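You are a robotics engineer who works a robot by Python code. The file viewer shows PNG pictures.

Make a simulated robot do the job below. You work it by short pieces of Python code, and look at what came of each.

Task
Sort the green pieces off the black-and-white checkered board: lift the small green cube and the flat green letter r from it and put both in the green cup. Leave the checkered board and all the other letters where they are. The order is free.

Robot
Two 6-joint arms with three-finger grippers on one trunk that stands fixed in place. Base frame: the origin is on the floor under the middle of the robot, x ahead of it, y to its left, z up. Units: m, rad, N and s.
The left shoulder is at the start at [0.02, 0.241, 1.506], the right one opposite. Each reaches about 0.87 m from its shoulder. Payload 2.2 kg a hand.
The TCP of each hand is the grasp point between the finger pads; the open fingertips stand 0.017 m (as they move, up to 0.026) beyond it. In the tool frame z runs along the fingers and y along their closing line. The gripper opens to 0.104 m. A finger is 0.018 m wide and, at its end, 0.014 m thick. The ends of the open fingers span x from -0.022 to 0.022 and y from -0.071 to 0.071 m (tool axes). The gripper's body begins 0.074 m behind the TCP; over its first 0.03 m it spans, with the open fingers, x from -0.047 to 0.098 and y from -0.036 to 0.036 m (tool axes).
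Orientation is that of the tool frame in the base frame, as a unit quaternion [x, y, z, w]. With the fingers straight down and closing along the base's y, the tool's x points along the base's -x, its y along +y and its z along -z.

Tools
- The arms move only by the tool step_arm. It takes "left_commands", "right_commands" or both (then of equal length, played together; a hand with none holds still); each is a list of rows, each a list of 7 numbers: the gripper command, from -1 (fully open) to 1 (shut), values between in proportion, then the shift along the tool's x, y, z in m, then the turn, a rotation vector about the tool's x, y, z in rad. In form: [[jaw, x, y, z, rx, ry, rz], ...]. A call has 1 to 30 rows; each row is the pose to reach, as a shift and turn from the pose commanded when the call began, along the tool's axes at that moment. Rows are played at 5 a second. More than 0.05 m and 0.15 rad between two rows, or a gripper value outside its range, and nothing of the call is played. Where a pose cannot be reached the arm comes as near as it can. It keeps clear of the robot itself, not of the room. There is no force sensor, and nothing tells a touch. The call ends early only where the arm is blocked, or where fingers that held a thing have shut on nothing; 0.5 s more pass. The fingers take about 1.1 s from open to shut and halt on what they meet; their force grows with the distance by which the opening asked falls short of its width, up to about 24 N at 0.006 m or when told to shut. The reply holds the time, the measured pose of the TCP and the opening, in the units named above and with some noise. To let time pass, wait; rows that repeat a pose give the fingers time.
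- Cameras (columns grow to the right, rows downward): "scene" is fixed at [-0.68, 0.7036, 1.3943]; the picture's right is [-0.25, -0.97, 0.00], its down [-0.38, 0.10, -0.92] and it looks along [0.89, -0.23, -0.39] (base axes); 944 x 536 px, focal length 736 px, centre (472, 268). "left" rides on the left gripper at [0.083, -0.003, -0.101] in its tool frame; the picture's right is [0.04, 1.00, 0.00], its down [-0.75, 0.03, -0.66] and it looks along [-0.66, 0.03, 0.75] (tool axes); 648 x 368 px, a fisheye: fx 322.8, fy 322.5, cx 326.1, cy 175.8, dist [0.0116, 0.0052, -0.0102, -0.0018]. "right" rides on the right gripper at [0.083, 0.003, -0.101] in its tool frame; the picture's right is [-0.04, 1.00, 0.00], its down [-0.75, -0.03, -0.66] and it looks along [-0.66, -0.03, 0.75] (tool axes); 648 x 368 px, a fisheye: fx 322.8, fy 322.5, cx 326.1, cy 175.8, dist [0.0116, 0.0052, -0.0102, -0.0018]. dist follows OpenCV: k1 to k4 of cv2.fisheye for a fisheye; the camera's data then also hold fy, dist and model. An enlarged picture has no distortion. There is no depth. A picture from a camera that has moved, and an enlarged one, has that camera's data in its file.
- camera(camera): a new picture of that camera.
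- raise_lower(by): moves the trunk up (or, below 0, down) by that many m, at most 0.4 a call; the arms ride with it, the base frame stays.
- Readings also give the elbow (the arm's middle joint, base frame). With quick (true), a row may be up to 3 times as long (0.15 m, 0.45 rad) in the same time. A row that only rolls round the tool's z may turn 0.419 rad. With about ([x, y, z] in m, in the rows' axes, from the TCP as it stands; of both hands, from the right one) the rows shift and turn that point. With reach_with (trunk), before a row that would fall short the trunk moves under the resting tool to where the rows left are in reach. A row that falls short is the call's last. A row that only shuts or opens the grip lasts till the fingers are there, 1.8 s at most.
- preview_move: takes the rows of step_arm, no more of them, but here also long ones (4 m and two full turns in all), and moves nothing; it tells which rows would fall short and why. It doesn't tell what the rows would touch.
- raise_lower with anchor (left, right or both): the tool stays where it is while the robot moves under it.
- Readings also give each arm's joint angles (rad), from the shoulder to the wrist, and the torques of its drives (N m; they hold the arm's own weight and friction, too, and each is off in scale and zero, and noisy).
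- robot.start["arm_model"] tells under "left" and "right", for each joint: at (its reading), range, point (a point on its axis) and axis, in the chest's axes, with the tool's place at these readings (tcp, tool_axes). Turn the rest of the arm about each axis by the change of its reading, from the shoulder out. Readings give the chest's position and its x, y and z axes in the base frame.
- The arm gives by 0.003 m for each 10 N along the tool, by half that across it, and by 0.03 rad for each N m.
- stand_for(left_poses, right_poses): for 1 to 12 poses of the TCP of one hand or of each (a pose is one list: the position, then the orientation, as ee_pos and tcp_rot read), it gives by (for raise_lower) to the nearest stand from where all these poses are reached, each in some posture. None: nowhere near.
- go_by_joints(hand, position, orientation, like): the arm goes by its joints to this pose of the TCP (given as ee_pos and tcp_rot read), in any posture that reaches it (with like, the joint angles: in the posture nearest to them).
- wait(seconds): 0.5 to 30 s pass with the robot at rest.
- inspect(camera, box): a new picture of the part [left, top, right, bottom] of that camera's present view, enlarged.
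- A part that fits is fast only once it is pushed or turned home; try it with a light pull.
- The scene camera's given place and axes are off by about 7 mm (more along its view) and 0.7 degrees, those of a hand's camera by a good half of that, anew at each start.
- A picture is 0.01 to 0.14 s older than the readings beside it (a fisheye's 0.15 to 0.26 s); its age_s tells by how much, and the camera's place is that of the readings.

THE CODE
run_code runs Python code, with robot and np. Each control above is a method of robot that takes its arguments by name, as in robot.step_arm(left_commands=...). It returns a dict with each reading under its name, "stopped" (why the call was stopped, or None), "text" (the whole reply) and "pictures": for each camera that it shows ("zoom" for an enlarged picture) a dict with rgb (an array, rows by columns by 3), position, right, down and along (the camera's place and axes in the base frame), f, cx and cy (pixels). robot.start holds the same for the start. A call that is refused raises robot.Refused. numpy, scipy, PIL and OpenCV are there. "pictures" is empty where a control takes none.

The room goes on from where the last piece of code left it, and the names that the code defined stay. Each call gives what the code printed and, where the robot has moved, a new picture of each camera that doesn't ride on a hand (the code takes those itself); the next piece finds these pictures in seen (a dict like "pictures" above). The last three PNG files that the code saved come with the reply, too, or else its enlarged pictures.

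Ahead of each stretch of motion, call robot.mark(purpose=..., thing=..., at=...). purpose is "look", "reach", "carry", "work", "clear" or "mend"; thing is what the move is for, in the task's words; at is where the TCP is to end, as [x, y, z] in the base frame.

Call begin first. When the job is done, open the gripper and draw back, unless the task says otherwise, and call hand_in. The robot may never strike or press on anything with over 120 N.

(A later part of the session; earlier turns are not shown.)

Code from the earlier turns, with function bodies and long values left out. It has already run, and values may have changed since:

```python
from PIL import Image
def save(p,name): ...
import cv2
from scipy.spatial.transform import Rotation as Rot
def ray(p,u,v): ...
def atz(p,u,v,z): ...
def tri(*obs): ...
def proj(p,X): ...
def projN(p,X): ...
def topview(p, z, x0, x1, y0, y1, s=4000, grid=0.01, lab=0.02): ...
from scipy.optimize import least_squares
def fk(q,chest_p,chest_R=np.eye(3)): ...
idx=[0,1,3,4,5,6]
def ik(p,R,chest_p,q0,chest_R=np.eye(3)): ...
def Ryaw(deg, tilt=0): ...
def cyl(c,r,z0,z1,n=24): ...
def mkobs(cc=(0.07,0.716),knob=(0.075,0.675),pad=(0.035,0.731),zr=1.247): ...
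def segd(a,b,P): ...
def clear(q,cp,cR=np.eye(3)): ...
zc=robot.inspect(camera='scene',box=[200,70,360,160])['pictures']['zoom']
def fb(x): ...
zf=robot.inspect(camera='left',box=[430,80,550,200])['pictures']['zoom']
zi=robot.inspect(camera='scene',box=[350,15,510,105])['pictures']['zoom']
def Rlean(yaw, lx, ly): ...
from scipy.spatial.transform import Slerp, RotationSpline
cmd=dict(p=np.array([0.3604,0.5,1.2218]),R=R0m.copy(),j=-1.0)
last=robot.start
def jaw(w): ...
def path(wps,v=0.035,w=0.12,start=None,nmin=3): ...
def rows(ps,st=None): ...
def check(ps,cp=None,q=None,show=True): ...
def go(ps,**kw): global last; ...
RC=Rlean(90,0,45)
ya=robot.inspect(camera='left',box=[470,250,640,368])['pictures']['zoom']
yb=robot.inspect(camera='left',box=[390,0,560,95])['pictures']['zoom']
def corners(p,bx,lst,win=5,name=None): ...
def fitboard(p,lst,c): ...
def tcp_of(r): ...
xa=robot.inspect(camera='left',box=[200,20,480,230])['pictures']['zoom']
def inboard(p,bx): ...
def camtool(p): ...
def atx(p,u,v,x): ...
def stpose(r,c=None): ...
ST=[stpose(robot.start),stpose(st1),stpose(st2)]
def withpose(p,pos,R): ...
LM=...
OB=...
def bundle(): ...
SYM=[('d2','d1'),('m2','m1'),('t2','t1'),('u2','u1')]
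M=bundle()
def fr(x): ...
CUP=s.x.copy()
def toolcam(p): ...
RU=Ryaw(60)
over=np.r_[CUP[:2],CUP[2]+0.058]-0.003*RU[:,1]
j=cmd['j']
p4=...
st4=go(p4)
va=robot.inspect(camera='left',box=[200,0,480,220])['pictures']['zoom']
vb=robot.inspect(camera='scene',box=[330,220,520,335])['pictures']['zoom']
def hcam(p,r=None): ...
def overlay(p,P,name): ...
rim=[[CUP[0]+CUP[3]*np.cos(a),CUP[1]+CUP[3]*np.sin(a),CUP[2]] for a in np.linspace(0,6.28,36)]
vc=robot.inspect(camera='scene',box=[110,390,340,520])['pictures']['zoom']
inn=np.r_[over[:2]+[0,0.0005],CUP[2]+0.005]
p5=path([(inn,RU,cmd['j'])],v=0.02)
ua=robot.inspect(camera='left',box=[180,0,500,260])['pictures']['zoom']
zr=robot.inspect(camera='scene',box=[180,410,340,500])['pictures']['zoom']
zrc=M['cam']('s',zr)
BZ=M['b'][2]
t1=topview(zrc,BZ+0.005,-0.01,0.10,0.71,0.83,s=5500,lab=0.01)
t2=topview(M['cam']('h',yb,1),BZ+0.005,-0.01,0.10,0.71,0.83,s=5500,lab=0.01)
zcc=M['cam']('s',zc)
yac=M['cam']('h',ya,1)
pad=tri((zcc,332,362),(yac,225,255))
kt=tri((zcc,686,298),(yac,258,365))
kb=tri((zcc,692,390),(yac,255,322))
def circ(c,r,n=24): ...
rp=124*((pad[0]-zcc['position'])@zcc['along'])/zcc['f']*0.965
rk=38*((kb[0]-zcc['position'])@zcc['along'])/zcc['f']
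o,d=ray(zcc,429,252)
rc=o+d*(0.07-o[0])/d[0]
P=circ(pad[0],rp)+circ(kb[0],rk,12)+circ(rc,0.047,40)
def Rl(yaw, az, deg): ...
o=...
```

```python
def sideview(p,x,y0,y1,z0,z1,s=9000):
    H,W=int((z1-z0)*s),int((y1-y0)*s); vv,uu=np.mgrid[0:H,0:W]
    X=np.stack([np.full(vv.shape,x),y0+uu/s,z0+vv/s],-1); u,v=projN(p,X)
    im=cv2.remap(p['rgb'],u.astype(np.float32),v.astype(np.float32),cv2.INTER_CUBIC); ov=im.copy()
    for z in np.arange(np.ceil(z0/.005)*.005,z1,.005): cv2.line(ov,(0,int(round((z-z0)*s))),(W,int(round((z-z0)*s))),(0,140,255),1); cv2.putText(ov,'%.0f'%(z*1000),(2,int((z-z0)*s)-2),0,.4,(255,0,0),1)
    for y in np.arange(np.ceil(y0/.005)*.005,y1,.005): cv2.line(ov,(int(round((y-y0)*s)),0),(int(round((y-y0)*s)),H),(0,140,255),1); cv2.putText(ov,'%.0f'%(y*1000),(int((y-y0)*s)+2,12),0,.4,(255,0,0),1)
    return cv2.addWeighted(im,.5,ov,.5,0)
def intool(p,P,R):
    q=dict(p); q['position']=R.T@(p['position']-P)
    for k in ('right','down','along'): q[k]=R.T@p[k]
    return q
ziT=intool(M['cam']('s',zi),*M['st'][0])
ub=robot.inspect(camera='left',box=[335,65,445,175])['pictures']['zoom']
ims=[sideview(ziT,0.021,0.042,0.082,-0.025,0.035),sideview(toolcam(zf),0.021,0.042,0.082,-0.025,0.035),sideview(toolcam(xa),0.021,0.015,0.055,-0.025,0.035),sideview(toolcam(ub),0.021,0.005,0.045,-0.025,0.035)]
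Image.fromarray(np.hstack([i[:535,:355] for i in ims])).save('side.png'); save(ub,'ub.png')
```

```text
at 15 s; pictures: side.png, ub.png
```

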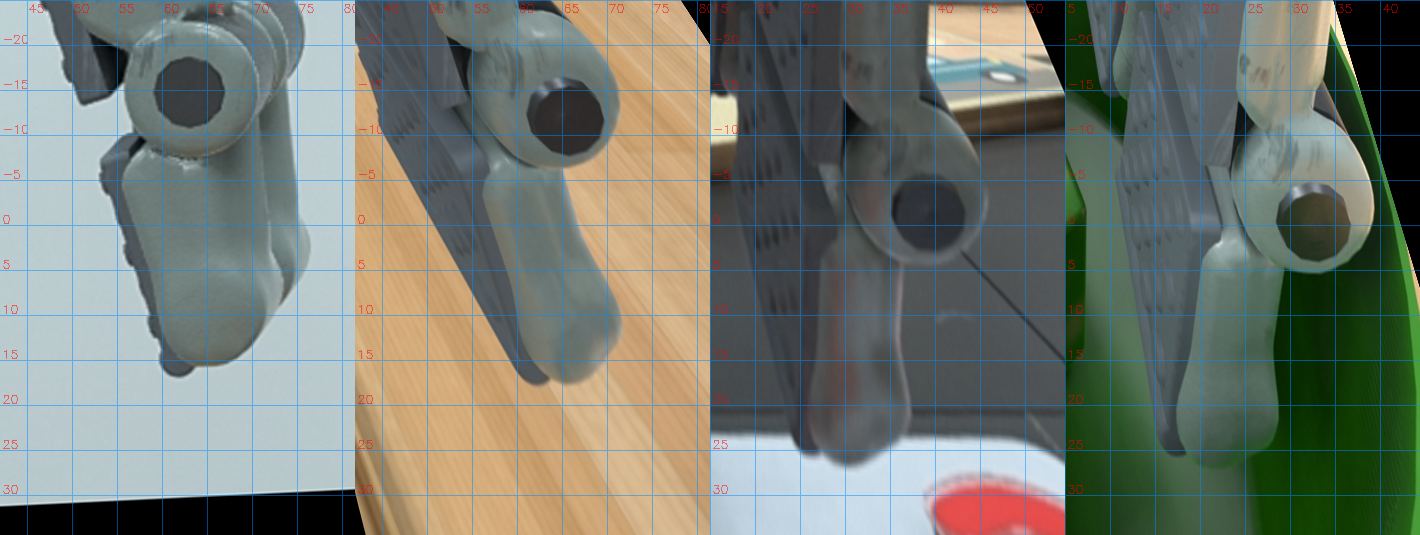

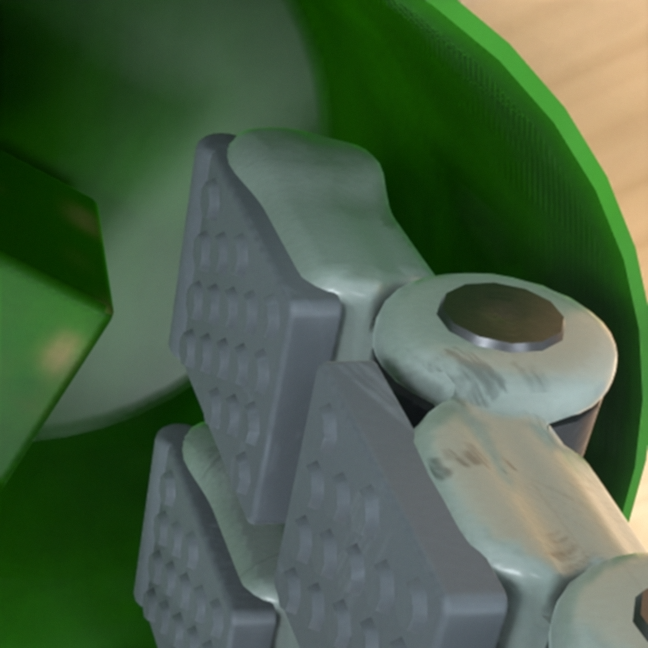

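```python
A=np.array([0.0318,0.7468]);B=np.array([0.0130,0.7588]);C=np.array([0.0192,0.7685])
tt=(C-A)/np.linalg.norm(C-A); nn=np.array([tt[1],-tt[0]]); gc=A+0.0158*tt+0.5*((B-A)@nn)*nn; print(gc,np.degrees(np.arctan2(nn[1],nn[0])),(B-A)@nn,(B-gc)@tt)
j=cmd['j']
RP=Rl(-60,30,7); PP=np.r_[gc,BZ+0.013]-0.0255*RP[:,2]
up=np.r_[inn[:2],0.958]
wps=[(up,RU,j),(np.array([0.315,0.55,0.978]),Rl(45,90,5),j),(np.array([0.18,0.64,0.96]),Rl(-5,80,20),j),(np.array([0.055,0.715,0.927]),Rl(-47,55,17),j),(PP,RP,j)]
p6=path(wps,w=0.125); check(p6); print(len(p6),robot.preview_move(left_commands=rows(p6))['text'])
```

```text
[0.019 0.758] 30.141385552075416 -0.01023240598763161 0.004017615086187394
[0.352 0.529 0.943] [ 0.009  0.682  0.     1.301  0.698 -1.372  0.875] err 0.0000 clr 0.189 wr [0.352 0.529 1.155]
[0.351 0.53  0.962] [-0.014  0.718  0.     1.374  0.719 -1.409  0.887] err 0.0000 clr 0.18 wr [0.351 0.527 1.174]
[0.336 0.538 0.973] [-0.085  0.774  0.     1.454  0.735 -1.403  0.828] err 0.0000 clr 0.163 wr [0.336 0.528 1.185]
[0.315 0.55  0.978] [-0.174  0.838  0.     1.517  0.758 -1.358  0.766] err 0.0000 clr 0.146 wr [0.315 0.531 1.189]
[0.298 0.56  0.978] [-0.24   0.879  0.     1.548  0.757 -1.321  0.687] err 0.0000 clr 0.135 wr [0.3   0.534 1.188]
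[0.281 0.572 0.976] [-0.31   0.921  0.     1.573  0.756 -1.273  0.61 ] err 0.0000 clr 0.127 wr [0.283 0.538 1.186]
[0.264 0.583 0.974] [-0.386  0.965  0.     1.593  0.751 -1.213  0.538] err 0.0000 clr 0.119 wr [0.265 0.542 1.182]
[0.246 0.596 0.972] [-0.466  1.01   0.     1.609  0.742 -1.142  0.471] err 0.0000 clr 0.111 wr [0.245 0.547 1.178]
[0.228 0.608 0.969] [-0.551  1.055  0.     1.619  0.726 -1.062  0.411] err 0.0000 clr 0.105 wr [0.225 0.553 1.173]
[0.209 0.621 0.965] [-0.64   1.098  0.     1.624  0.701 -0.975  0.361] err 0.0000 clr 0.098 wr [0.203 0.559 1.168]
[0.191 0.633 0.962] [-0.73   1.137  0.     1.624  0.663 -0.883  0.321] err 0.0000 clr 0.093 wr [0.18  0.565 1.162]
[0.171 0.645 0.958] [-0.826  1.182  0.     1.612  0.64  -0.772  0.278] err 0.0000 clr 0.085 wr [0.156 0.575 1.158]
[0.15  0.657 0.954] [-0.924  1.227  0.     1.583  0.642 -0.641  0.215] err 0.0000 clr 0.075 wr [0.131 0.589 1.154]
[0.129 0.669 0.949] [-1.004  1.249  0.     1.543  0.638 -0.519  0.131] err 0.0000 clr 0.066 wr [0.105 0.604 1.149]
[0.107 0.681 0.943] [-1.055  1.244  0.     1.49   0.655 -0.409 -0.006] err 0.0000 clr 0.055 wr [0.079 0.619 1.144]
[0.085 0.693 0.937] [-1.074  1.217  0.     1.421  0.744 -0.316 -0.242] err 0.0000 clr 0.05 wr [0.054 0.636 1.139]
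[0.066 0.707 0.931] [-1.063  1.175  0.     1.335  0.984 -0.245 -0.649] err 0.0000 clr 0.054 wr [0.031 0.653 1.133]
[0.048 0.721 0.924] [-1.013  1.13   0.     1.213  1.531 -0.254 -1.367] err 0.0000 clr 0.062 wr [0.014 0.677 1.129]
[0.032 0.738 0.917] [-0.894  1.076  0.     1.028  1.902 -0.419 -1.936] err 0.0000 clr 0.065 wr [0.003 0.71  1.125]
[0.022 0.75  0.912] [-0.774  1.034  0.     0.866  1.96  -0.564 -2.166] err 0.0000 clr 0.064 wr [-0.003  0.732  1.121]
[0.017 0.756 0.909] [-0.698  1.013  0.     0.767  1.958 -0.644 -2.268] err 0.0000 clr 0.064 wr [-0.006  0.744  1.119]
21 every row is in reach
at 15 s; pictures: scene
```

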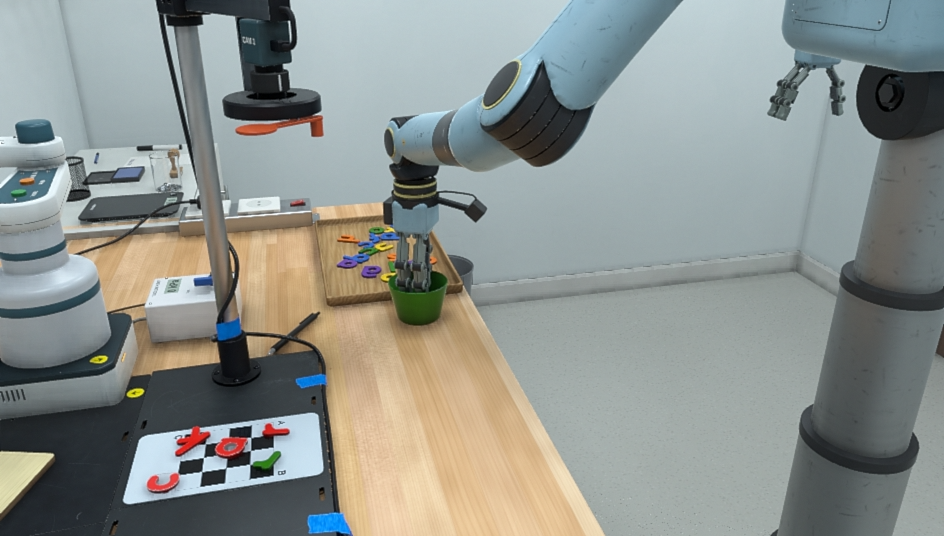

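```python
cp=np.array(last['chest position'])
qa,_=ik(up,RU,cp,last['left_joint angles']); qb,_=ik(PP,RP,cp,[-0.7,1.0,0,0.77,1.96,-0.64,-2.27])
from math import comb
def bez(Q,s): n=len(Q)-1; return sum(comb(n,i)*s**i*(1-s)**(n-i)*Q[i] for i in range(n+1))
TIPS=np.array([[x,y,0.026] for x,y in ((0.022,0.016),(-0.022,0.016),(0.022,0.028),(-0.022,0.028),(0.009,-0.028),(-0.009,-0.028))])
def plan(qa,qb,cl=0.074,cle=0.064):
    ss=np.linspace(0,1,22)
    def mk(x):
        Q=[qa]
        for k in range(3):
            q=qa+(qb-qa)*(k+1)/4; q[idx]+=x[6*k:6*k+6]; Q.append(q)
        return Q+[qb]
    def f(x):
        Q=mk(x); r=[]; P=[]; Rs=[]; pe=fk(qb,cp)[0]
        for s in ss:
            q=bez(Q,s); p,R,pts=fk(q,cp); P.append(p); Rs.append(R); T=p+TIPS@R.T; de=np.linalg.norm(p-pe)
            r.append(60*max(0,min(cl,cle+0.15*de)-clear(q,cp).min()))
            r.append(5*max(0,-1.08-q[0]))
            r.append(60*max(0,min(0.90,0.880+0.25*de)-T[:,2].min()))
            dc=np.linalg.norm(T[:,:2]-CUP[:2],axis=1); d0=np.linalg.norm(p[:2]-up[:2])
            r.append(40*np.max(np.maximum(0,min(0.945,0.932+0.5*d0)-0.5*np.maximum(0,dc-0.06)-T[:,2])))
        P=np.array(P); r+=list(np.diff(P,axis=0).ravel()*2)+list(np.diff(P,2,axis=0).ravel()*5)
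        r+=[0.3*v for i in range(len(ss)-1) for v in Rot.from_matrix(Rs[i].T@Rs[i+1]).as_rotvec()]
        return np.r_[r,0.05*x]
    s=least_squares(f,np.zeros(18),max_nfev=40); return mk(s.x)
Q=plan(qa,qb)
wps=[(up,RU,j)]+[(*fk(bez(Q,s),cp)[:2],j) for s in np.linspace(0,1,13)[1:-1]]+[(PP,RP,j)]
p6=path(wps,w=0.125); check(p6); print([round((p+TIPS@R.T)[:,2].min(),3) for p,R,_ in p6]); print([round(np.degrees(np.arccos(-R[2,2]))) for p,R,_ in p6]); print(len(p6),robot.preview_move(left_commands=rows(p6))['text'])
```

```text
[0.352 0.529 0.943] [ 0.009  0.682  0.     1.302  0.698 -1.373  0.876] err 0.0000 clr 0.189 wr [0.352 0.529 1.155]
[0.352 0.53  0.961] [-0.02   0.724  0.     1.37   0.741 -1.389  0.885] err 0.0000 clr 0.177 wr [0.349 0.53  1.173]
[0.352 0.538 0.969] [-0.062  0.777  0.     1.397  0.816 -1.326  0.783] err 0.0000 clr 0.16 wr [0.338 0.541 1.181]
[0.351 0.546 0.974] [-0.103  0.824  0.     1.409  0.89  -1.253  0.671] err 0.0000 clr 0.145 wr [0.328 0.552 1.185]
[0.35  0.551 0.979] [-0.15   0.866  0.     1.427  0.956 -1.173  0.565] err 0.0000 clr 0.132 wr [0.316 0.56  1.188]
[0.349 0.555 0.981] [-0.198  0.904  0.     1.439  1.023 -1.09   0.449] err 0.0000 clr 0.122 wr [0.304 0.567 1.188]
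[0.347 0.557 0.983] [-0.253  0.94   0.     1.454  1.085 -0.994  0.337] err 0.0000 clr 0.114 wr [0.291 0.572 1.187]
[0.343 0.559 0.983] [-0.31   0.974  0.     1.463  1.159 -0.897  0.209] err 0.0000 clr 0.106 wr [0.277 0.578 1.184]
[0.338 0.56  0.983] [-0.377  1.005  0.     1.478  1.224 -0.785  0.085] err 0.0000 clr 0.1 wr [0.26  0.581 1.179]
[0.331 0.561 0.982] [-0.448  1.035  0.     1.485  1.313 -0.669 -0.066] err 0.0000 clr 0.093 wr [0.242 0.585 1.173]
[0.32  0.564 0.98 ] [-0.534  1.064  0.     1.501  1.386 -0.536 -0.208] err 0.0000 clr 0.088 wr [0.22  0.587 1.166]
[0.304 0.568 0.977] [-0.628  1.091  0.     1.51   1.489 -0.396 -0.385] err 0.0000 clr 0.084 wr [0.193 0.589 1.157]
[0.28  0.578 0.972] [-0.736  1.115  0.     1.516  1.609 -0.243 -0.588] err 0.0000 clr 0.079 wr [0.161 0.592 1.147]
[0.253 0.592 0.966] [-0.834  1.135  0.     1.519  1.652 -0.118 -0.707] err 0.0000 clr 0.078 wr [0.131 0.595 1.14 ]
[0.223 0.609 0.961] [-0.917  1.143  0.     1.509  1.708 -0.017 -0.843] err 0.0000 clr 0.074 wr [0.101 0.599 1.134]
[0.195 0.626 0.955] [-0.98   1.15   0.     1.495  2.021  0.048 -1.224] err 0.0000 clr 0.073 wr [0.078 0.604 1.13 ]
[0.168 0.644 0.95 ] [-1.028  1.149  0.     1.472  2.005  0.092 -1.284] err 0.0000 clr 0.073 wr [0.056 0.61  1.127]
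[0.14  0.663 0.946] [-1.065  1.147  0.     1.439  2.06   0.11  -1.418] err 0.0000 clr 0.074 wr [0.037 0.619 1.126]
[0.114 0.682 0.942] [-1.082  1.138  0.     1.392  2.082  0.103 -1.534] err 0.0000 clr 0.077 wr [0.02  0.631 1.124]
[0.089 0.704 0.937] [-1.08   1.126  0.     1.323  2.019  0.057 -1.582] err 0.0000 clr 0.078 wr [0.006 0.648 1.124]
[0.069 0.723 0.932] [-1.048  1.107  0.     1.236  2.462 -0.029 -2.152] err 0.0000 clr 0.08 wr [-0.004  0.667  1.123]
[0.053 0.742 0.927] [-0.983  1.084  0.     1.122  2.209 -0.158 -2.048] err 0.0000 clr 0.078 wr [-0.009  0.69   1.123]
[0.039 0.75  0.921] [-0.917  1.065  0.     1.025  2.125 -0.294 -2.103] err 0.0000 clr 0.072 wr [-0.011  0.708  1.123]
[0.027 0.755 0.915] [-0.82   1.041  0.     0.902  2.062 -0.472 -2.19 ] err 0.0000 clr 0.067 wr [-0.01   0.727  1.122]
[0.02  0.756 0.911] [-0.741  1.022  0.     0.813  1.996 -0.588 -2.242] err 0.0000 clr 0.064 wr [-0.007  0.739  1.12 ]
[0.017 0.756 0.909] [-0.698  1.013  0.     0.767  1.958 -0.644 -2.268] err 0.0000 clr 0.064 wr [-0.006  0.744  1.119]
[np.float64(0.917), np.float64(0.935), np.float64(0.941), np.float64(0.944), np.float64(0.947), np.float64(0.948), np.float64(0.948), np.float64(0.948), np.float64(0.946), np.float64(0.945), np.float64(0.943), np.float64(0.941), np.float64(0.938), np.float64(0.934), np.float64(0.929), np.float64(0.922), np.float64(0.915), np.float64(0.91), np.float64(0.905), np.float64(0.9), np.float64(0.896), np.float64(0.892), np.float64(0.887), np.float64(0.883), np.float64(0.881), np.float64(0.88)]
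[0, 1, 4, 7, 10, 13, 16, 19, 22, 26, 29, 32, 34, 35, 35, 34, 33, 32, 30, 28, 26, 22, 18, 12, 9, 7]
26 left hand would fall short: row 16 (row 16: the arm can't take that pose from this posture; short by 0.029 m and 0.087 rad; another posture of the arm reaches the last pose; with reach_with the robot looks for a place from which the rows are in reach)
at 15 s; pictures: scene
```

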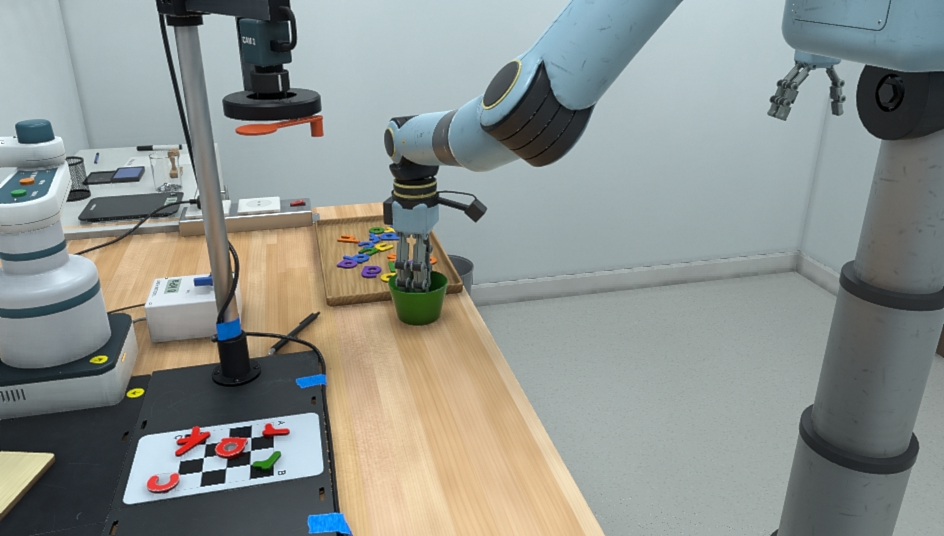

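```python
def plan(qa,qb,cl=0.072,cle=0.064,zmin=0.888,q6max=-0.42):
    ss=np.linspace(0,1,24)
    def mk(x):
        Q=[qa]
        for k in range(4):
            q=qa+(qb-qa)*(k+1)/5; q[idx]+=x[6*k:6*k+6]; Q.append(q)
        return Q+[qb]
    def f(x):
        Q=mk(x); r=[]; P=[]; Rs=[]; qs=[]; pe=fk(qb,cp)[0]
        for s in ss:
            q=bez(Q,s); p,R,pts=fk(q,cp); P.append(p); Rs.append(R); qs.append(q); T=p+TIPS@R.T; de=np.linalg.norm(p-pe)
            r.append(60*max(0,min(cl,cle+0.1*de)-clear(q,cp).min()))
            r.append(5*max(0,-1.07-q[0])); r.append(3*max(0,q[5]-q6max))
            r.append(60*max(0,min(zmin,0.880+0.15*de)+np.clip(0.4*(p[0]-0.09),0,0.04)-T[:,2].min()))
            dc=np.linalg.norm(T[:,:2]-CUP[:2],axis=1); d0=np.linalg.norm(p[:2]-up[:2])
            r.append(40*np.max(np.maximum(0,min(0.943,0.932+0.5*d0)-0.5*np.maximum(0,dc-0.06)-T[:,2])))
        P=np.array(P); r+=list(np.diff(P,axis=0).ravel()*3)+list(np.diff(P,2,axis=0).ravel()*6)+list(np.diff(qs,axis=0).ravel()*0.15)
        r+=[0.5*v for i in range(len(ss)-1) for v in Rot.from_matrix(Rs[i].T@Rs[i+1]).as_rotvec()]
        return np.r_[r,0.01*x]
    s=least_squares(f,np.zeros(24),max_nfev=80); print(s.cost); return mk(s.x)
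Q=plan(qa,qb)
mid=[fk(bez(Q,s),cp)[:2] for s in np.linspace(0,1,15)[1:-1]]
wps=[(up,RU,j)]+[(a,b,j) for a,b in mid]+[(PP,RP,j)]
p6=path(wps,w=0.125); check(p6); print(np.array([(p+TIPS@R.T)[:,2].min() for p,R,_ in p6])); print([round(np.degrees(np.arccos(-R[2,2]))) for p,R,_ in p6]); print(len(p6),robot.preview_move(left_commands=rows(p6))['text'])
```

```text
0.09220133099686113
[0.352 0.529 0.943] [ 0.009  0.682  0.     1.302  0.699 -1.373  0.876] err 0.0000 clr 0.189 wr [0.352 0.529 1.155]
[0.35  0.529 0.962] [-0.014  0.723  0.     1.367  0.739 -1.41   0.878] err 0.0000 clr 0.178 wr [0.351 0.53  1.174]
[0.323 0.535 0.972] [-0.11   0.803  0.     1.444  0.835 -1.397  0.8  ] err 0.0000 clr 0.153 wr [0.328 0.539 1.184]
[0.3   0.536 0.975] [-0.193  0.86   0.     1.5    0.893 -1.379  0.718] err 0.0000 clr 0.138 wr [0.309 0.541 1.187]
[0.276 0.538 0.976] [-0.275  0.911  0.     1.547  0.937 -1.351  0.634] err 0.0000 clr 0.127 wr [0.291 0.542 1.187]
[0.253 0.54  0.973] [-0.357  0.953  0.     1.582  0.964 -1.311  0.545] err 0.0000 clr 0.12 wr [0.272 0.543 1.184]
[0.23  0.543 0.968] [-0.439  0.991  0.     1.609  0.984 -1.258  0.451] err 0.0000 clr 0.115 wr [0.252 0.544 1.179]
[0.207 0.547 0.961] [-0.518  1.021  0.     1.624  0.996 -1.196  0.35 ] err 0.0000 clr 0.111 wr [0.231 0.545 1.172]
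[0.185 0.552 0.954] [-0.598  1.05   0.     1.629  1.01  -1.118  0.242] err 0.0000 clr 0.107 wr [0.21  0.549 1.164]
[0.164 0.558 0.945] [-0.676  1.075  0.     1.626  1.026 -1.031  0.125] err 0.0000 clr 0.103 wr [0.187 0.554 1.156]
[0.142 0.564 0.937] [-0.752  1.096  0.     1.614  1.048 -0.938 -0.003] err 0.0000 clr 0.099 wr [0.163 0.561 1.148]
[0.119 0.572 0.929] [-0.829  1.115  0.     1.593  1.087 -0.833 -0.149] err 0.0000 clr 0.094 wr [0.137 0.57  1.141]
[0.095 0.581 0.923] [-0.906  1.131  0.     1.562  1.146 -0.722 -0.318] err 0.0000 clr 0.086 wr [0.109 0.582 1.134]
[0.069 0.594 0.917] [-0.983  1.143  0.     1.515  1.24  -0.606 -0.528] err 0.0000 clr 0.078 wr [0.077 0.597 1.129]
[0.042 0.614 0.915] [-1.047  1.149  0.     1.448  1.379 -0.503 -0.786] err 0.0000 clr 0.073 wr [0.045 0.617 1.127]
[0.02  0.64  0.914] [-1.079  1.144  0.     1.364  1.548 -0.439 -1.073] err 0.0000 clr 0.072 wr [0.019 0.64  1.126]
[0.005 0.671 0.915] [-1.066  1.127  0.     1.258  1.722 -0.424 -1.38 ] err 0.0000 clr 0.075 wr [0.    0.665 1.127]
[0.002 0.705 0.915] [-0.99   1.096  0.     1.116  1.865 -0.466 -1.7  ] err 0.0000 clr 0.073 wr [-0.008  0.694  1.127]
[0.005 0.735 0.914] [-0.866  1.057  0.     0.948  1.954 -0.546 -2.01 ] err 0.0000 clr 0.066 wr [-0.011  0.722  1.125]
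[0.012 0.75  0.911] [-0.757  1.027  0.     0.827  1.964 -0.612 -2.187] err 0.0000 clr 0.064 wr [-0.008  0.737  1.121]
[0.017 0.756 0.909] [-0.698  1.013  0.     0.767  1.958 -0.644 -2.268] err 0.0000 clr 0.064 wr [-0.006  0.744  1.119]
[0.917 0.936 0.945 0.948 0.949 0.945 0.94  0.934 0.926 0.918 0.909 0.902 0.895 0.89  0.888 0.888 0.888 0.887 0.885 0.882 0.88 ]
[0, 0, 2, 3, 4, 5, 6, 7, 7, 6, 6, 5, 4, 2, 1, 0, 2, 4, 6, 7, 7]
21 every row is in reach
at 15 s; pictures: scene
```

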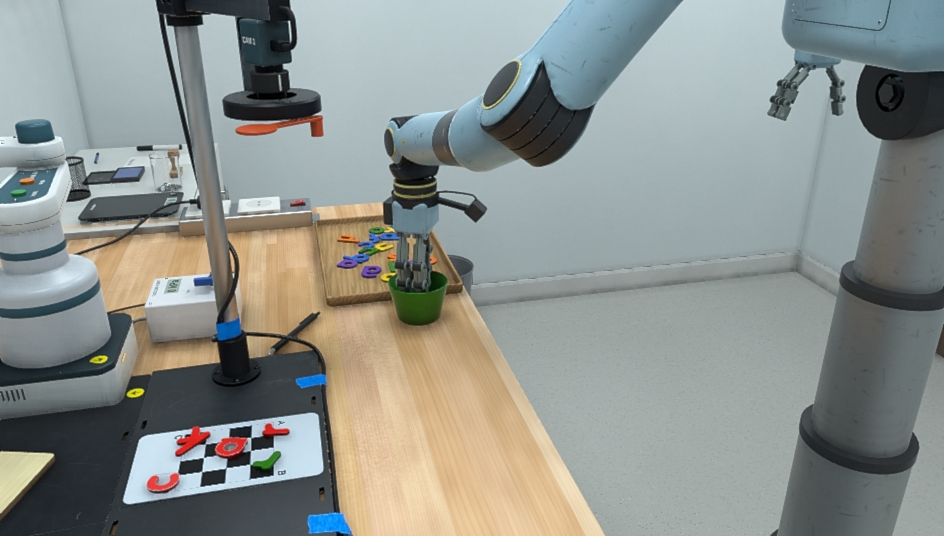

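```python
p6=path(wps,w=0.125,v=0.028); print(len(p6))
robot.mark(purpose='reach',thing='flat green letter r',at=[float(gc[0]),float(gc[1]),float(BZ+0.0255)])
st6=go(p6)
ta=robot.inspect(camera='left',box=[215,10,455,200])['pictures']['zoom']; save(ta,'ta.png')
tb=robot.inspect(camera='scene',box=[175,395,355,500])['pictures']['zoom']; save(tb,'tb.png')
tc=robot.inspect(camera='scene',box=[170,50,440,280])['pictures']['zoom']; save(tc,'tc.png')
```

```text
23
stopped None | t 20.1 pos [0.0182, 0.7549, 0.9077] err [ 1.449 -1.441 -1.133] rot err [ 0.002 -0.005 -0.   ] gap 0.0311
q [-0.71, 1.018, 0.0, 0.78, 1.97, -0.634, -2.267] tau [-2.71, 17.07, 0.01, -2.35, -0.14, 0.36, 0.1] chest [0.001, 0.0003, 1.5061] []
at 20 s; pictures: scene, ta.png, tb.png, tc.png
```

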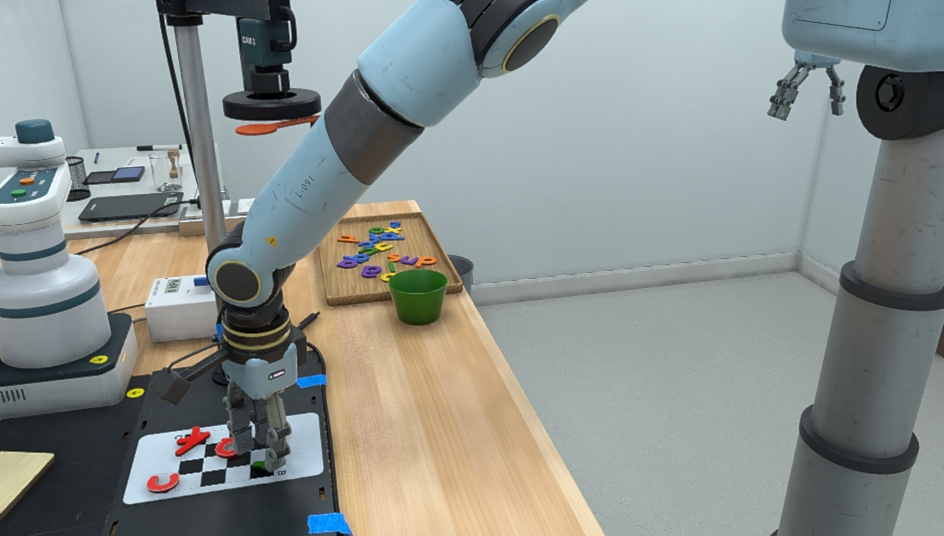

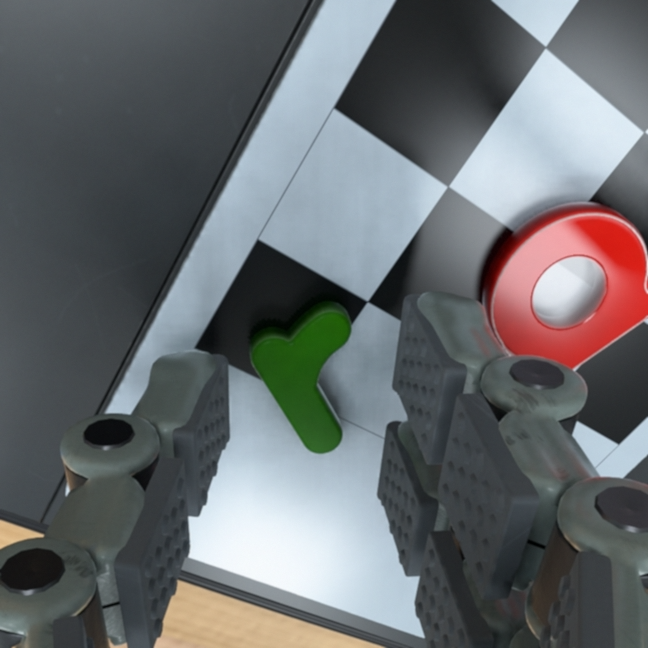

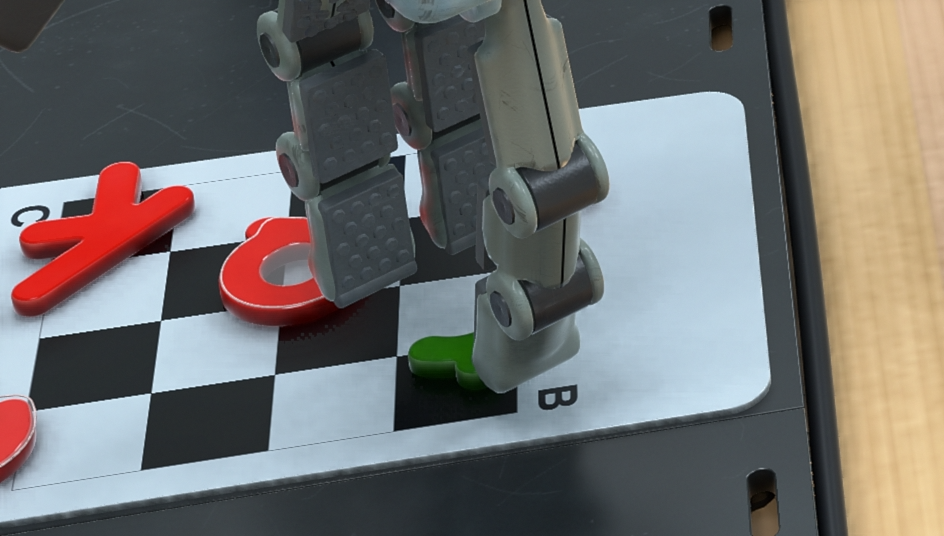

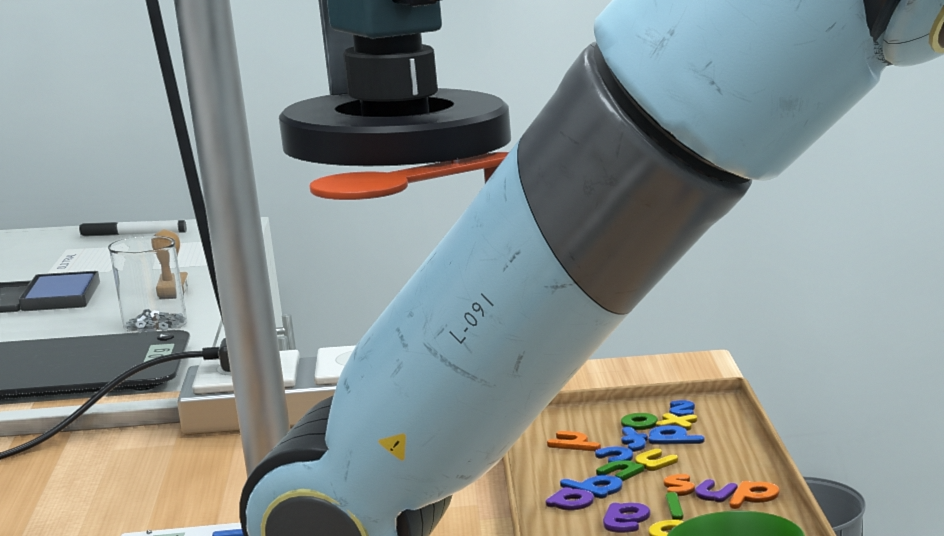

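```python
lst6=[(4,1),(4,2),(3,1),(3,2),(3,3),(1,1)]
g=cv2.cvtColor(ta['rgb'],cv2.COLOR_RGB2GRAY)
c6=cv2.cornerSubPix(g,np.array([(259,240),(335,108),(368,301),(449,186),(546,47)],np.float32).reshape(-1,1,2),(5,5),(-1,-1),(3,50,0.001)).reshape(-1,2); print(c6)
ST.append(((tcp_of(st6)[0]+cmd['p'])/2,Slerp([0,1],Rot.from_matrix([tcp_of(st6)[1],cmd['R']]))(0.5).as_matrix()))
for ij_,c in zip(lst6,c6): OB.append(('h',ta,3,ij_,c,0.6))
LM.update({'D2':([0.0227,0.031,-0.003],[.0005,.01,.01]),'D1':([0.0097,-0.031,-0.003],[.0005,.01,.01]),'M2':([0.0227,0.035,-0.033],[.0005,.01,.01]),'M1':([0.0097,-0.035,-0.033],[.0005,.01,.01]),
  'T2':([0.0212,0.0165,0.024],[.001,.003,.005]),'T3':([-0.0048,0.0165,0.024],[.001,.003,.005])})
LM['u2']=([0.0212,0.0245,0.0248],[.0007,.001,.0012]);LM['u1']=([0.0082,-0.0245,0.0248],[.0007,.001,.0012])
SYM+=[('D2','D1'),('M2','M1')]
OB+=[('h',ta,3,'D2',(536,373),1.5),('h',ta,3,'D1',(108,432),1.5),('h',ta,3,'M1',(31,571),1.5),('h',ta,3,'M2',(629,508),2.5),('h',ta,3,'T2',(408,297),2),('h',ta,3,'T3',(391,424),2),
     ('s',tb,3,'D2',(287,170),1.5),('s',tb,3,'D1',(499,310),1.5),('s',tb,3,'M2',(268,54),1.5),('s',tb,3,'M1',(503,207),1.5),('s',tb,3,'T2',(340,304),2),('s',tb,3,'T3',(451,252),2)]
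M=bundle(); BZ=M['b'][2]
taC=M['cam']('h',ta,3); print('tcp est - cmd',(M['st'][3][0]-cmd['p'])*1000,Rot.from_matrix(M['st'][3][1]@cmd['R'].T).as_rotvec())
im=topview(taC,BZ+0.0052,-0.02,0.08,0.71,0.82,s=7000,lab=0.01)
RG=Rl(-60,30,1.5)
for x0,x1,y0,y1 in ((0.004,0.022,0.0155,0.029),(-0.022,-0.004,0.0155,0.029),(-0.009,0.009,-0.029,-0.0155)):
    P=np.array([np.r_[gc,0]+RG@np.array([x,y,0]) for x,y in ((x0,y0),(x1,y0),(x1,y1),(x0,y1))])
    cv2.polylines(im,[np.round(np.c_[(0.82-P[:,1])*7000,(0.08-P[:,0])*7000]).astype(np.int32)],True,(255,0,255),1)
Image.fromarray(im).save('top.png')
```

```text
[[257.1   238.608]
 [333.114 107.323]
 [367.361 301.423]
 [447.908 186.34 ]
 [545.397  47.208]]
scene [12.372 -7.521 -5.971] [0.113 0.31  0.3  ] hand [-6.098 -1.908  1.571] [ 0.18  -0.093 -0.021]
board [ 99.741 750.135 870.663] 0.05734215275699057 sd [0.418 0.479 0.555] rms 0.49613263533025864 max 1.9216961320067487 153 160
 st 0 [ 0.096 -0.614  0.469 -1.61   0.045 -0.189]
 st 1 [ 0.231 -0.758 -0.651 -1.809 -0.793  0.996]
 st 2 [-0.068  0.581 -0.218 -0.385  0.917  1.237]
 st 3 [-0.359  0.902  0.435 -1.746 -2.209 -0.876]
{'d2': [22.7, 63.1, -15.2], 'm2': [22.9, 53.4, -43.7], 'b2': [23.0, 21.9, -79.6], 'd1': [9.5, -63.1, -15.1], 'm1': [9.9, -53.5, -43.6], 't2': [21.1, 61.1, 16.4], 't1': [8.1, -61.0, 16.5], 'u2': [21.0, 24.9, 24.3], 'u1': [8.0, -24.8, 24.4], 'e_lo': [13.1, 31.0, 25.5], 'e_up': [-13.0, 31.1, 25.6], 'D2': [22.9, 31.4, -3.8], 'D1': [10.0, -31.4, -3.7], 'M2': [23.0, 35.0, -33.3], 'M1': [9.7, -35.2, -33.5], 'T2': [21.4, 16.0, 23.1], 'T3': [-4.8, 16.3, 23.5]}
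tcp est - cmd [ 0.365  0.182 -0.131] [-0.001 -0.005 -0.001]
at 20 s; pictures: top.png
```

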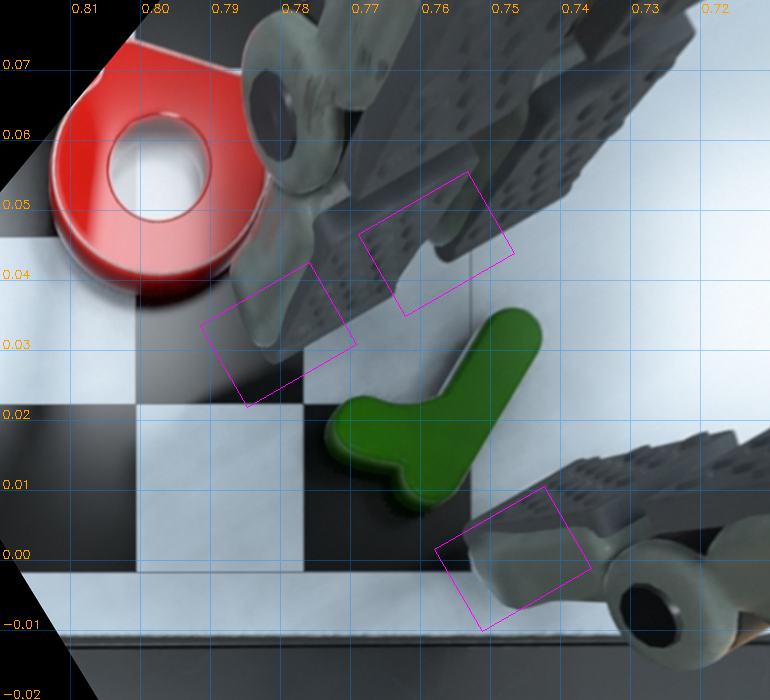

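```python
RG=Rl(-60,30,1.2); G2=np.r_[gc-0.0003*nn,BZ+0.0002]-0.0248*RG[:,2]
p7=path([(G2,RG,jaw(0.0275))],v=0.008,w=0.06); check(p7)
pv=robot.preview_move(left_commands=rows(p7))['text']; print(pv)
if pv.startswith('every'):
    robot.mark(purpose='reach',thing='flat green letter r',at=G2.tolist())
    st7=go(p7)
    sa=robot.inspect(camera='left',box=[215,10,455,200])['pictures']['zoom']; save(sa,'sa.png')
    sb=robot.inspect(camera='scene',box=[175,395,355,500])['pictures']['zoom']; save(sb,'sb.png')
```

```text
[0.017 0.757 0.906] [-0.662  1.004  0.     0.739  1.915 -0.675 -2.258] err 0.0000 clr 0.064 wr [-0.002  0.746  1.117]
[0.018 0.757 0.902] [-0.583  0.986  0.     0.673  1.834 -0.738 -2.252] err 0.0000 clr 0.064 wr [0.006 0.75  1.113]
[0.018 0.757 0.898] [-0.51   0.97   0.     0.606  1.767 -0.791 -2.26 ] err 0.0000 clr 0.066 wr [0.012 0.754 1.11 ]
[0.019 0.757 0.896] [-0.469  0.962  0.     0.567  1.734 -0.817 -2.269] err 0.0000 clr 0.064 wr [0.015 0.755 1.108]
every row is in reach
stopped None | t 21.2 pos [0.0186, 0.7563, 0.8956] err [-0.133 -1.184 -0.058] rot err [ 0.001 -0.002 -0.   ] gap 0.0278
q [-0.492, 0.97, 0.0, 0.597, 1.74, -0.81, -2.248] tau [-1.9, 18.02, -0.4, -1.66, -0.04, -0.12, 0.1] chest [0.001, 0.0001, 1.5061] []
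at 21 s; pictures: scene, sa.png, sb.png
```

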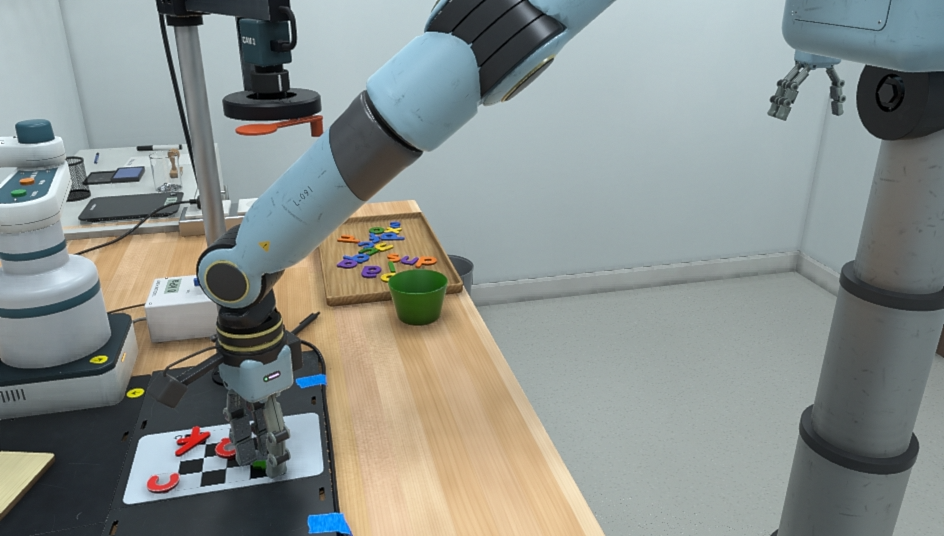

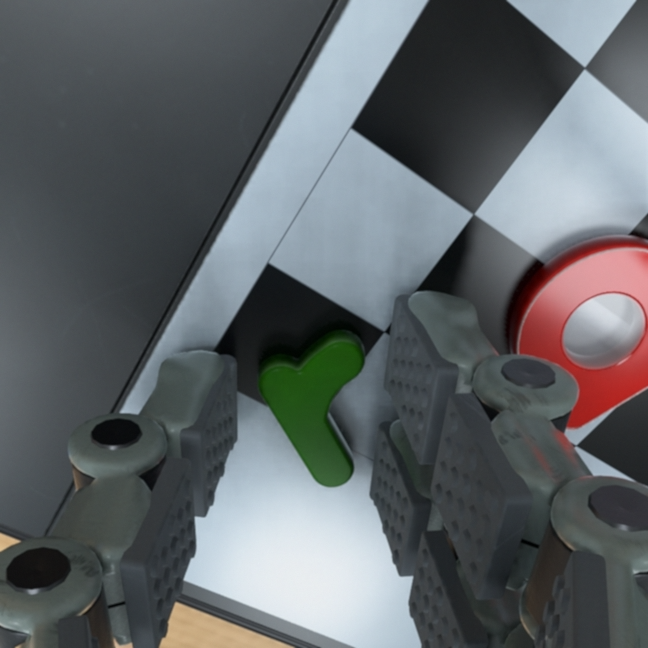

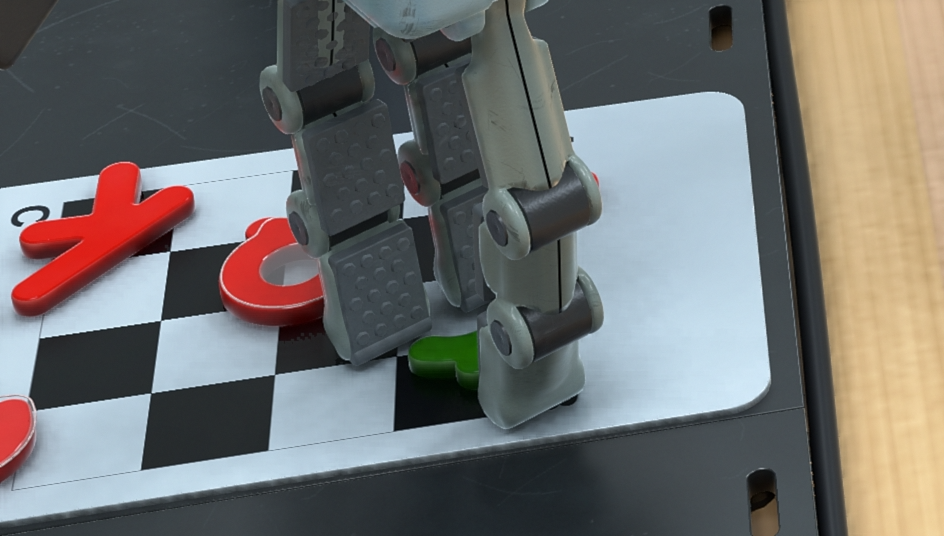

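```python
g=cv2.cvtColor(sa['rgb'],cv2.COLOR_RGB2GRAY)
c7=cv2.cornerSubPix(g,np.array([(268,263),(352,127),(386,331),(474,213),(585,67)],np.float32).reshape(-1,1,2),(4,4),(-1,-1),(3,50,0.001)).reshape(-1,2)
ST.append(((tcp_of(st7)[0]+cmd['p'])/2,Slerp([0,1],Rot.from_matrix([tcp_of(st7)[1],cmd['R']]))(0.5).as_matrix()))
for ij_,c in zip(lst6,c7):
    if ij_!=(3,1): OB.append(('h',sa,4,ij_,c,0.8))
M=bundle(); BZ=M['b'][2]
saC=M['cam']('h',sa,4); sbC=M['cam']('s',sb)
for nm,a,b in (('T2',(400,298),(358,363)),('T3',(384,425),(468,310)),('D2',(528,372),(298,228)),('D1',(116,432),(499,340))):
    X,e=tri((saC,*a),(sbC,*b)); print(nm,(X-[0,0,BZ])*1000,np.array(e)*1000)
```

```text
scene [12.294 -8.136 -6.247] [0.105 0.309 0.333] hand [-6.017 -1.944  1.409] [ 0.167 -0.09  -0.028]
board [ 99.702 749.895 870.343] 0.09269971190783531 sd [0.365 0.389 0.561] rms 0.5362409589989152 max 3.3179423706543125 210 168
 st 0 [ 0.149 -0.675  0.142 -1.993 -0.291  0.055]
 st 1 [ 0.237 -0.804 -0.95  -1.911 -0.992  1.2  ]
 st 2 [-0.148  0.499 -0.586 -0.361  0.815  1.542]
 st 3 [-0.38   0.571  0.044 -2.228 -2.135 -0.718]
 st 4 [ 0.04   0.391  2.323  0.79  -0.157 -0.848]
{'d2': [22.7, 63.2, -15.3], 'm2': [23.0, 53.4, -43.8], 'b2': [23.1, 21.9, -79.7], 'd1': [9.6, -63.1, -15.2], 'm1': [10.0, -53.6, -43.7], 't2': [21.1, 61.1, 16.3], 't1': [8.1, -61.1, 16.4], 'u2': [21.0, 24.9, 24.3], 'u1': [8.0, -24.8, 24.4], 'e_lo': [13.1, 31.0, 25.4], 'e_up': [-12.9, 31.0, 25.5], 'D2': [23.0, 31.4, -3.9], 'D1': [10.0, -31.4, -3.8], 'M2': [23.0, 35.0, -33.4], 'M1': [9.8, -35.2, -33.6], 'T2': [21.4, 16.0, 23.1], 'T3': [-4.7, 16.3, 23.4]}
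T2 [ 22.527 782.253   1.477] [0.19 0.19]
T3 [ 35.869 759.514   1.481] [0.554 0.554]
D2 [ 34.878 791.583  29.267] [0.308 0.308]
D1 [-12.535 749.848  28.612] [0.602 0.602]
at 21 s; pictures: none, as the robot has not moved
```

```python
robot.mark(purpose='reach',thing='flat green letter r',at=G2.tolist())
st8=go([(G2,RG,jaw(0.013))])
qa_=robot.inspect(camera='left',box=[215,10,455,200])['pictures']['zoom']; save(qa_,'qa.png')
qb_=robot.inspect(camera='scene',box=[175,395,355,500])['pictures']['zoom']; save(qb_,'qb.png')
```

```text
stopped None | t 22.6 pos [0.0193, 0.7565, 0.8965] err [ 0.567 -0.984  0.842] rot err [-0.001  0.003 -0.002] gap 0.021
q [-0.485, 0.969, 0.0, 0.592, 1.735, -0.815, -2.25] tau [-1.07, 17.82, 0.16, -1.74, -0.17, 0.1, 0.11] chest [0.0011, 0.0002, 1.506] []
at 23 s; pictures: scene, qa.png, qb.png
```

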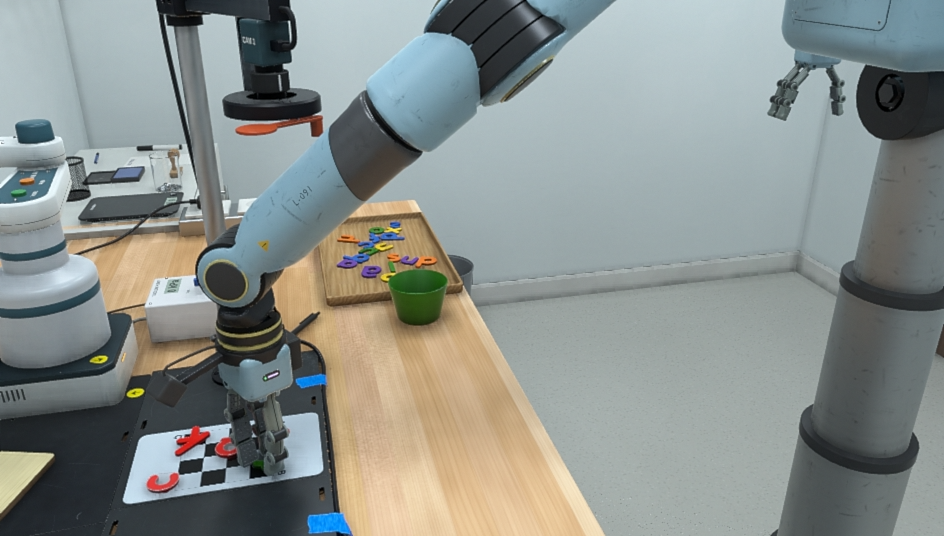

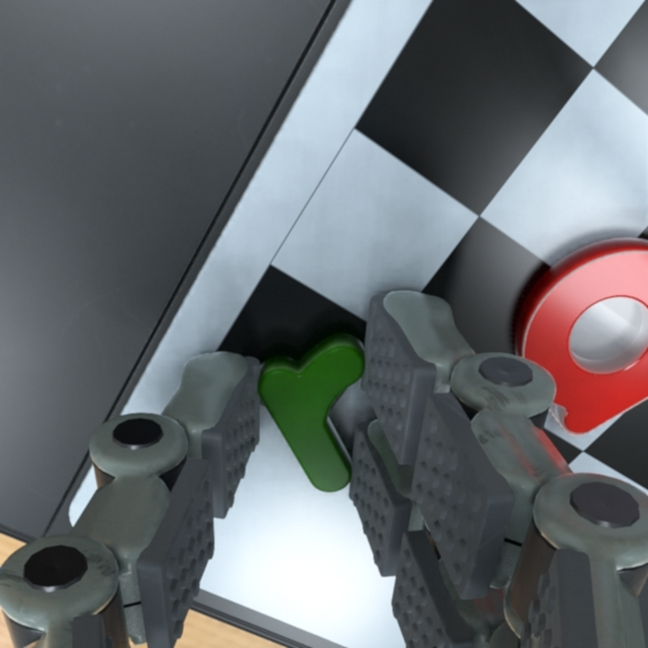

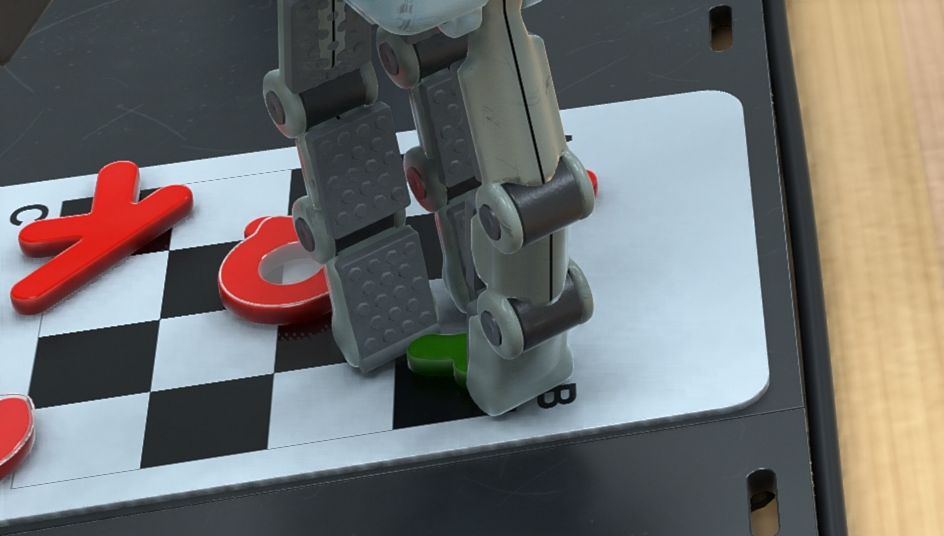

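```python
j=cmd['j']; RV=Ryaw(-60)
def keepyaw(R):
    z=R[:,2]; ax=np.cross([0,0,-1],z); s=np.linalg.norm(ax)
    return Rot.from_rotvec(ax/max(s,1e-9)*np.arcsin(s)).as_matrix()@RV
over2=np.r_[CUP[:2],0.968]-0.003*RV[:,1]
first=[(G2+[0,0,0.003],RG,j)]
wps=[(PP,RP,j)]+[(a+[0,0,0.001],keepyaw(b),j) for a,b in mid[::-1][:-1]]+[(over2,RV,j)]
p9=first+path(wps,v=0.027,w=0.06,start=dict(p=first[0][0],R=RG,j=j)); check(p9)
pv=robot.preview_move(left_commands=rows(p9))['text']; print(len(p9),pv)
q=np.array(last['left_joint angles']); cl=[]
for p,R,_ in p9: q,e=ik(p,R,cp,q); cl.append(clear(q,cp).min())
if pv.startswith('every') and min(cl)>0.06:
    robot.mark(purpose='carry',thing='flat green letter r',at=[float(over2[0]),float(over2[1]),0.925])
    st9=go(p9)
    pa=robot.inspect(camera='left',box=[180,0,500,260])['pictures']['zoom']; overlay(hcam(pa,st9),rim,'pa.png')
    pb=robot.inspect(camera='scene',box=[330,220,520,335])['pictures']['zoom']; overlay(M['cam']('s',pb),rim,'pb.png')
```

```text
[0.019 0.757 0.899] [-0.495  0.972  0.     0.595  1.746 -0.811 -2.252] err 0.0000 clr 0.063 wr [0.015 0.755 1.111]
[0.019 0.757 0.901] [-0.547  0.983  0.     0.643  1.794 -0.773 -2.246] err 0.0000 clr 0.063 wr [0.01  0.753 1.113]
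[0.018 0.757 0.906] [-0.642  1.002  0.     0.723  1.891 -0.695 -2.251] err 0.0000 clr 0.063 wr [0.001 0.747 1.117]
[0.012 0.75  0.912] [-0.765  1.033  0.     0.839  1.956 -0.61  -2.209] err 0.0000 clr 0.063 wr [-0.007  0.737  1.123]
[0.003 0.721 0.916] [-0.939  1.082  0.     1.038  1.924 -0.499 -2.035] err 0.0000 clr 0.068 wr [-0.01   0.709  1.127]
[0.002 0.695 0.916] [-1.027  1.112  0.     1.167  1.835 -0.444 -1.87 ] err 0.0000 clr 0.075 wr [-0.007  0.686  1.128]
[0.006 0.669 0.916] [-1.075  1.134  0.     1.269  1.719 -0.419 -1.702] err 0.0000 clr 0.074 wr [0.001 0.664 1.128]
[0.017 0.645 0.915] [-1.087  1.148  0.     1.353  1.583 -0.427 -1.53 ] err 0.0000 clr 0.071 wr [0.015 0.644 1.127]
[0.033 0.624 0.915] [-1.07   1.154  0.     1.421  1.451 -0.468 -1.377] err 0.0000 clr 0.071 wr [0.034 0.626 1.127]
[0.052 0.606 0.916] [-1.031  1.154  0.     1.48   1.328 -0.535 -1.24 ] err 0.0000 clr 0.073 wr [0.057 0.609 1.128]
[0.074 0.591 0.919] [-0.974  1.148  0.     1.529  1.222 -0.625 -1.13 ] err 0.0000 clr 0.079 wr [0.084 0.594 1.131]
[0.098 0.58  0.924] [-0.904  1.136  0.     1.568  1.143 -0.73  -1.054] err 0.0000 clr 0.087 wr [0.111 0.581 1.136]
[0.121 0.571 0.931] [-0.827  1.119  0.     1.599  1.087 -0.84  -1.006] err 0.0000 clr 0.094 wr [0.139 0.569 1.143]
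[0.145 0.563 0.939] [-0.744  1.098  0.     1.62   1.047 -0.951 -0.981] err 0.0000 clr 0.099 wr [0.166 0.56  1.15 ]
[0.169 0.556 0.949] [-0.66   1.074  0.     1.631  1.024 -1.052 -0.976] err 0.0000 clr 0.104 wr [0.192 0.553 1.159]
[0.193 0.55  0.958] [-0.573  1.046  0.     1.632  1.009 -1.144 -0.984] err 0.0000 clr 0.108 wr [0.217 0.548 1.168]
[0.218 0.545 0.966] [-0.483  1.012  0.     1.621  0.994 -1.225 -1.001] err 0.0000 clr 0.112 wr [0.241 0.544 1.176]
[0.243 0.541 0.972] [-0.392  0.972  0.     1.597  0.976 -1.292 -1.028] err 0.0000 clr 0.117 wr [0.264 0.543 1.183]
[0.269 0.539 0.976] [-0.301  0.928  0.     1.561  0.949 -1.34  -1.06 ] err 0.0000 clr 0.124 wr [0.285 0.543 1.188]
[0.295 0.536 0.977] [-0.21   0.871  0.     1.518  0.897 -1.379 -1.093] err 0.0000 clr 0.136 wr [0.306 0.54  1.189]
[0.321 0.533 0.974] [-0.122  0.808  0.     1.468  0.827 -1.404 -1.124] err 0.0000 clr 0.152 wr [0.326 0.535 1.186]
[0.338 0.53  0.97 ] [-0.065  0.763  0.     1.427  0.778 -1.412 -1.148] err 0.0000 clr 0.166 wr [0.34  0.531 1.183]
[0.347 0.529 0.968] [-0.037  0.741  0.     1.404  0.752 -1.412 -1.161] err 0.0000 clr 0.173 wr [0.347 0.529 1.18 ]
23 every row is in reach
stopped None | t 27.6 pos [0.3473, 0.5291, 0.9672] err [ 0.596  0.59  -0.8  ] rot err [-0.002  0.001 -0.   ] gap 0.021
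q [-0.031, 0.74, 0.0, 1.405, 0.752, -1.415, -1.161] tau [9.32, 13.87, 0.15, 4.9, -0.16, 0.01, 0.1] chest [0.0015, 0.0, 1.5061] []
at 28 s; pictures: scene, pa.png, pb.png
```

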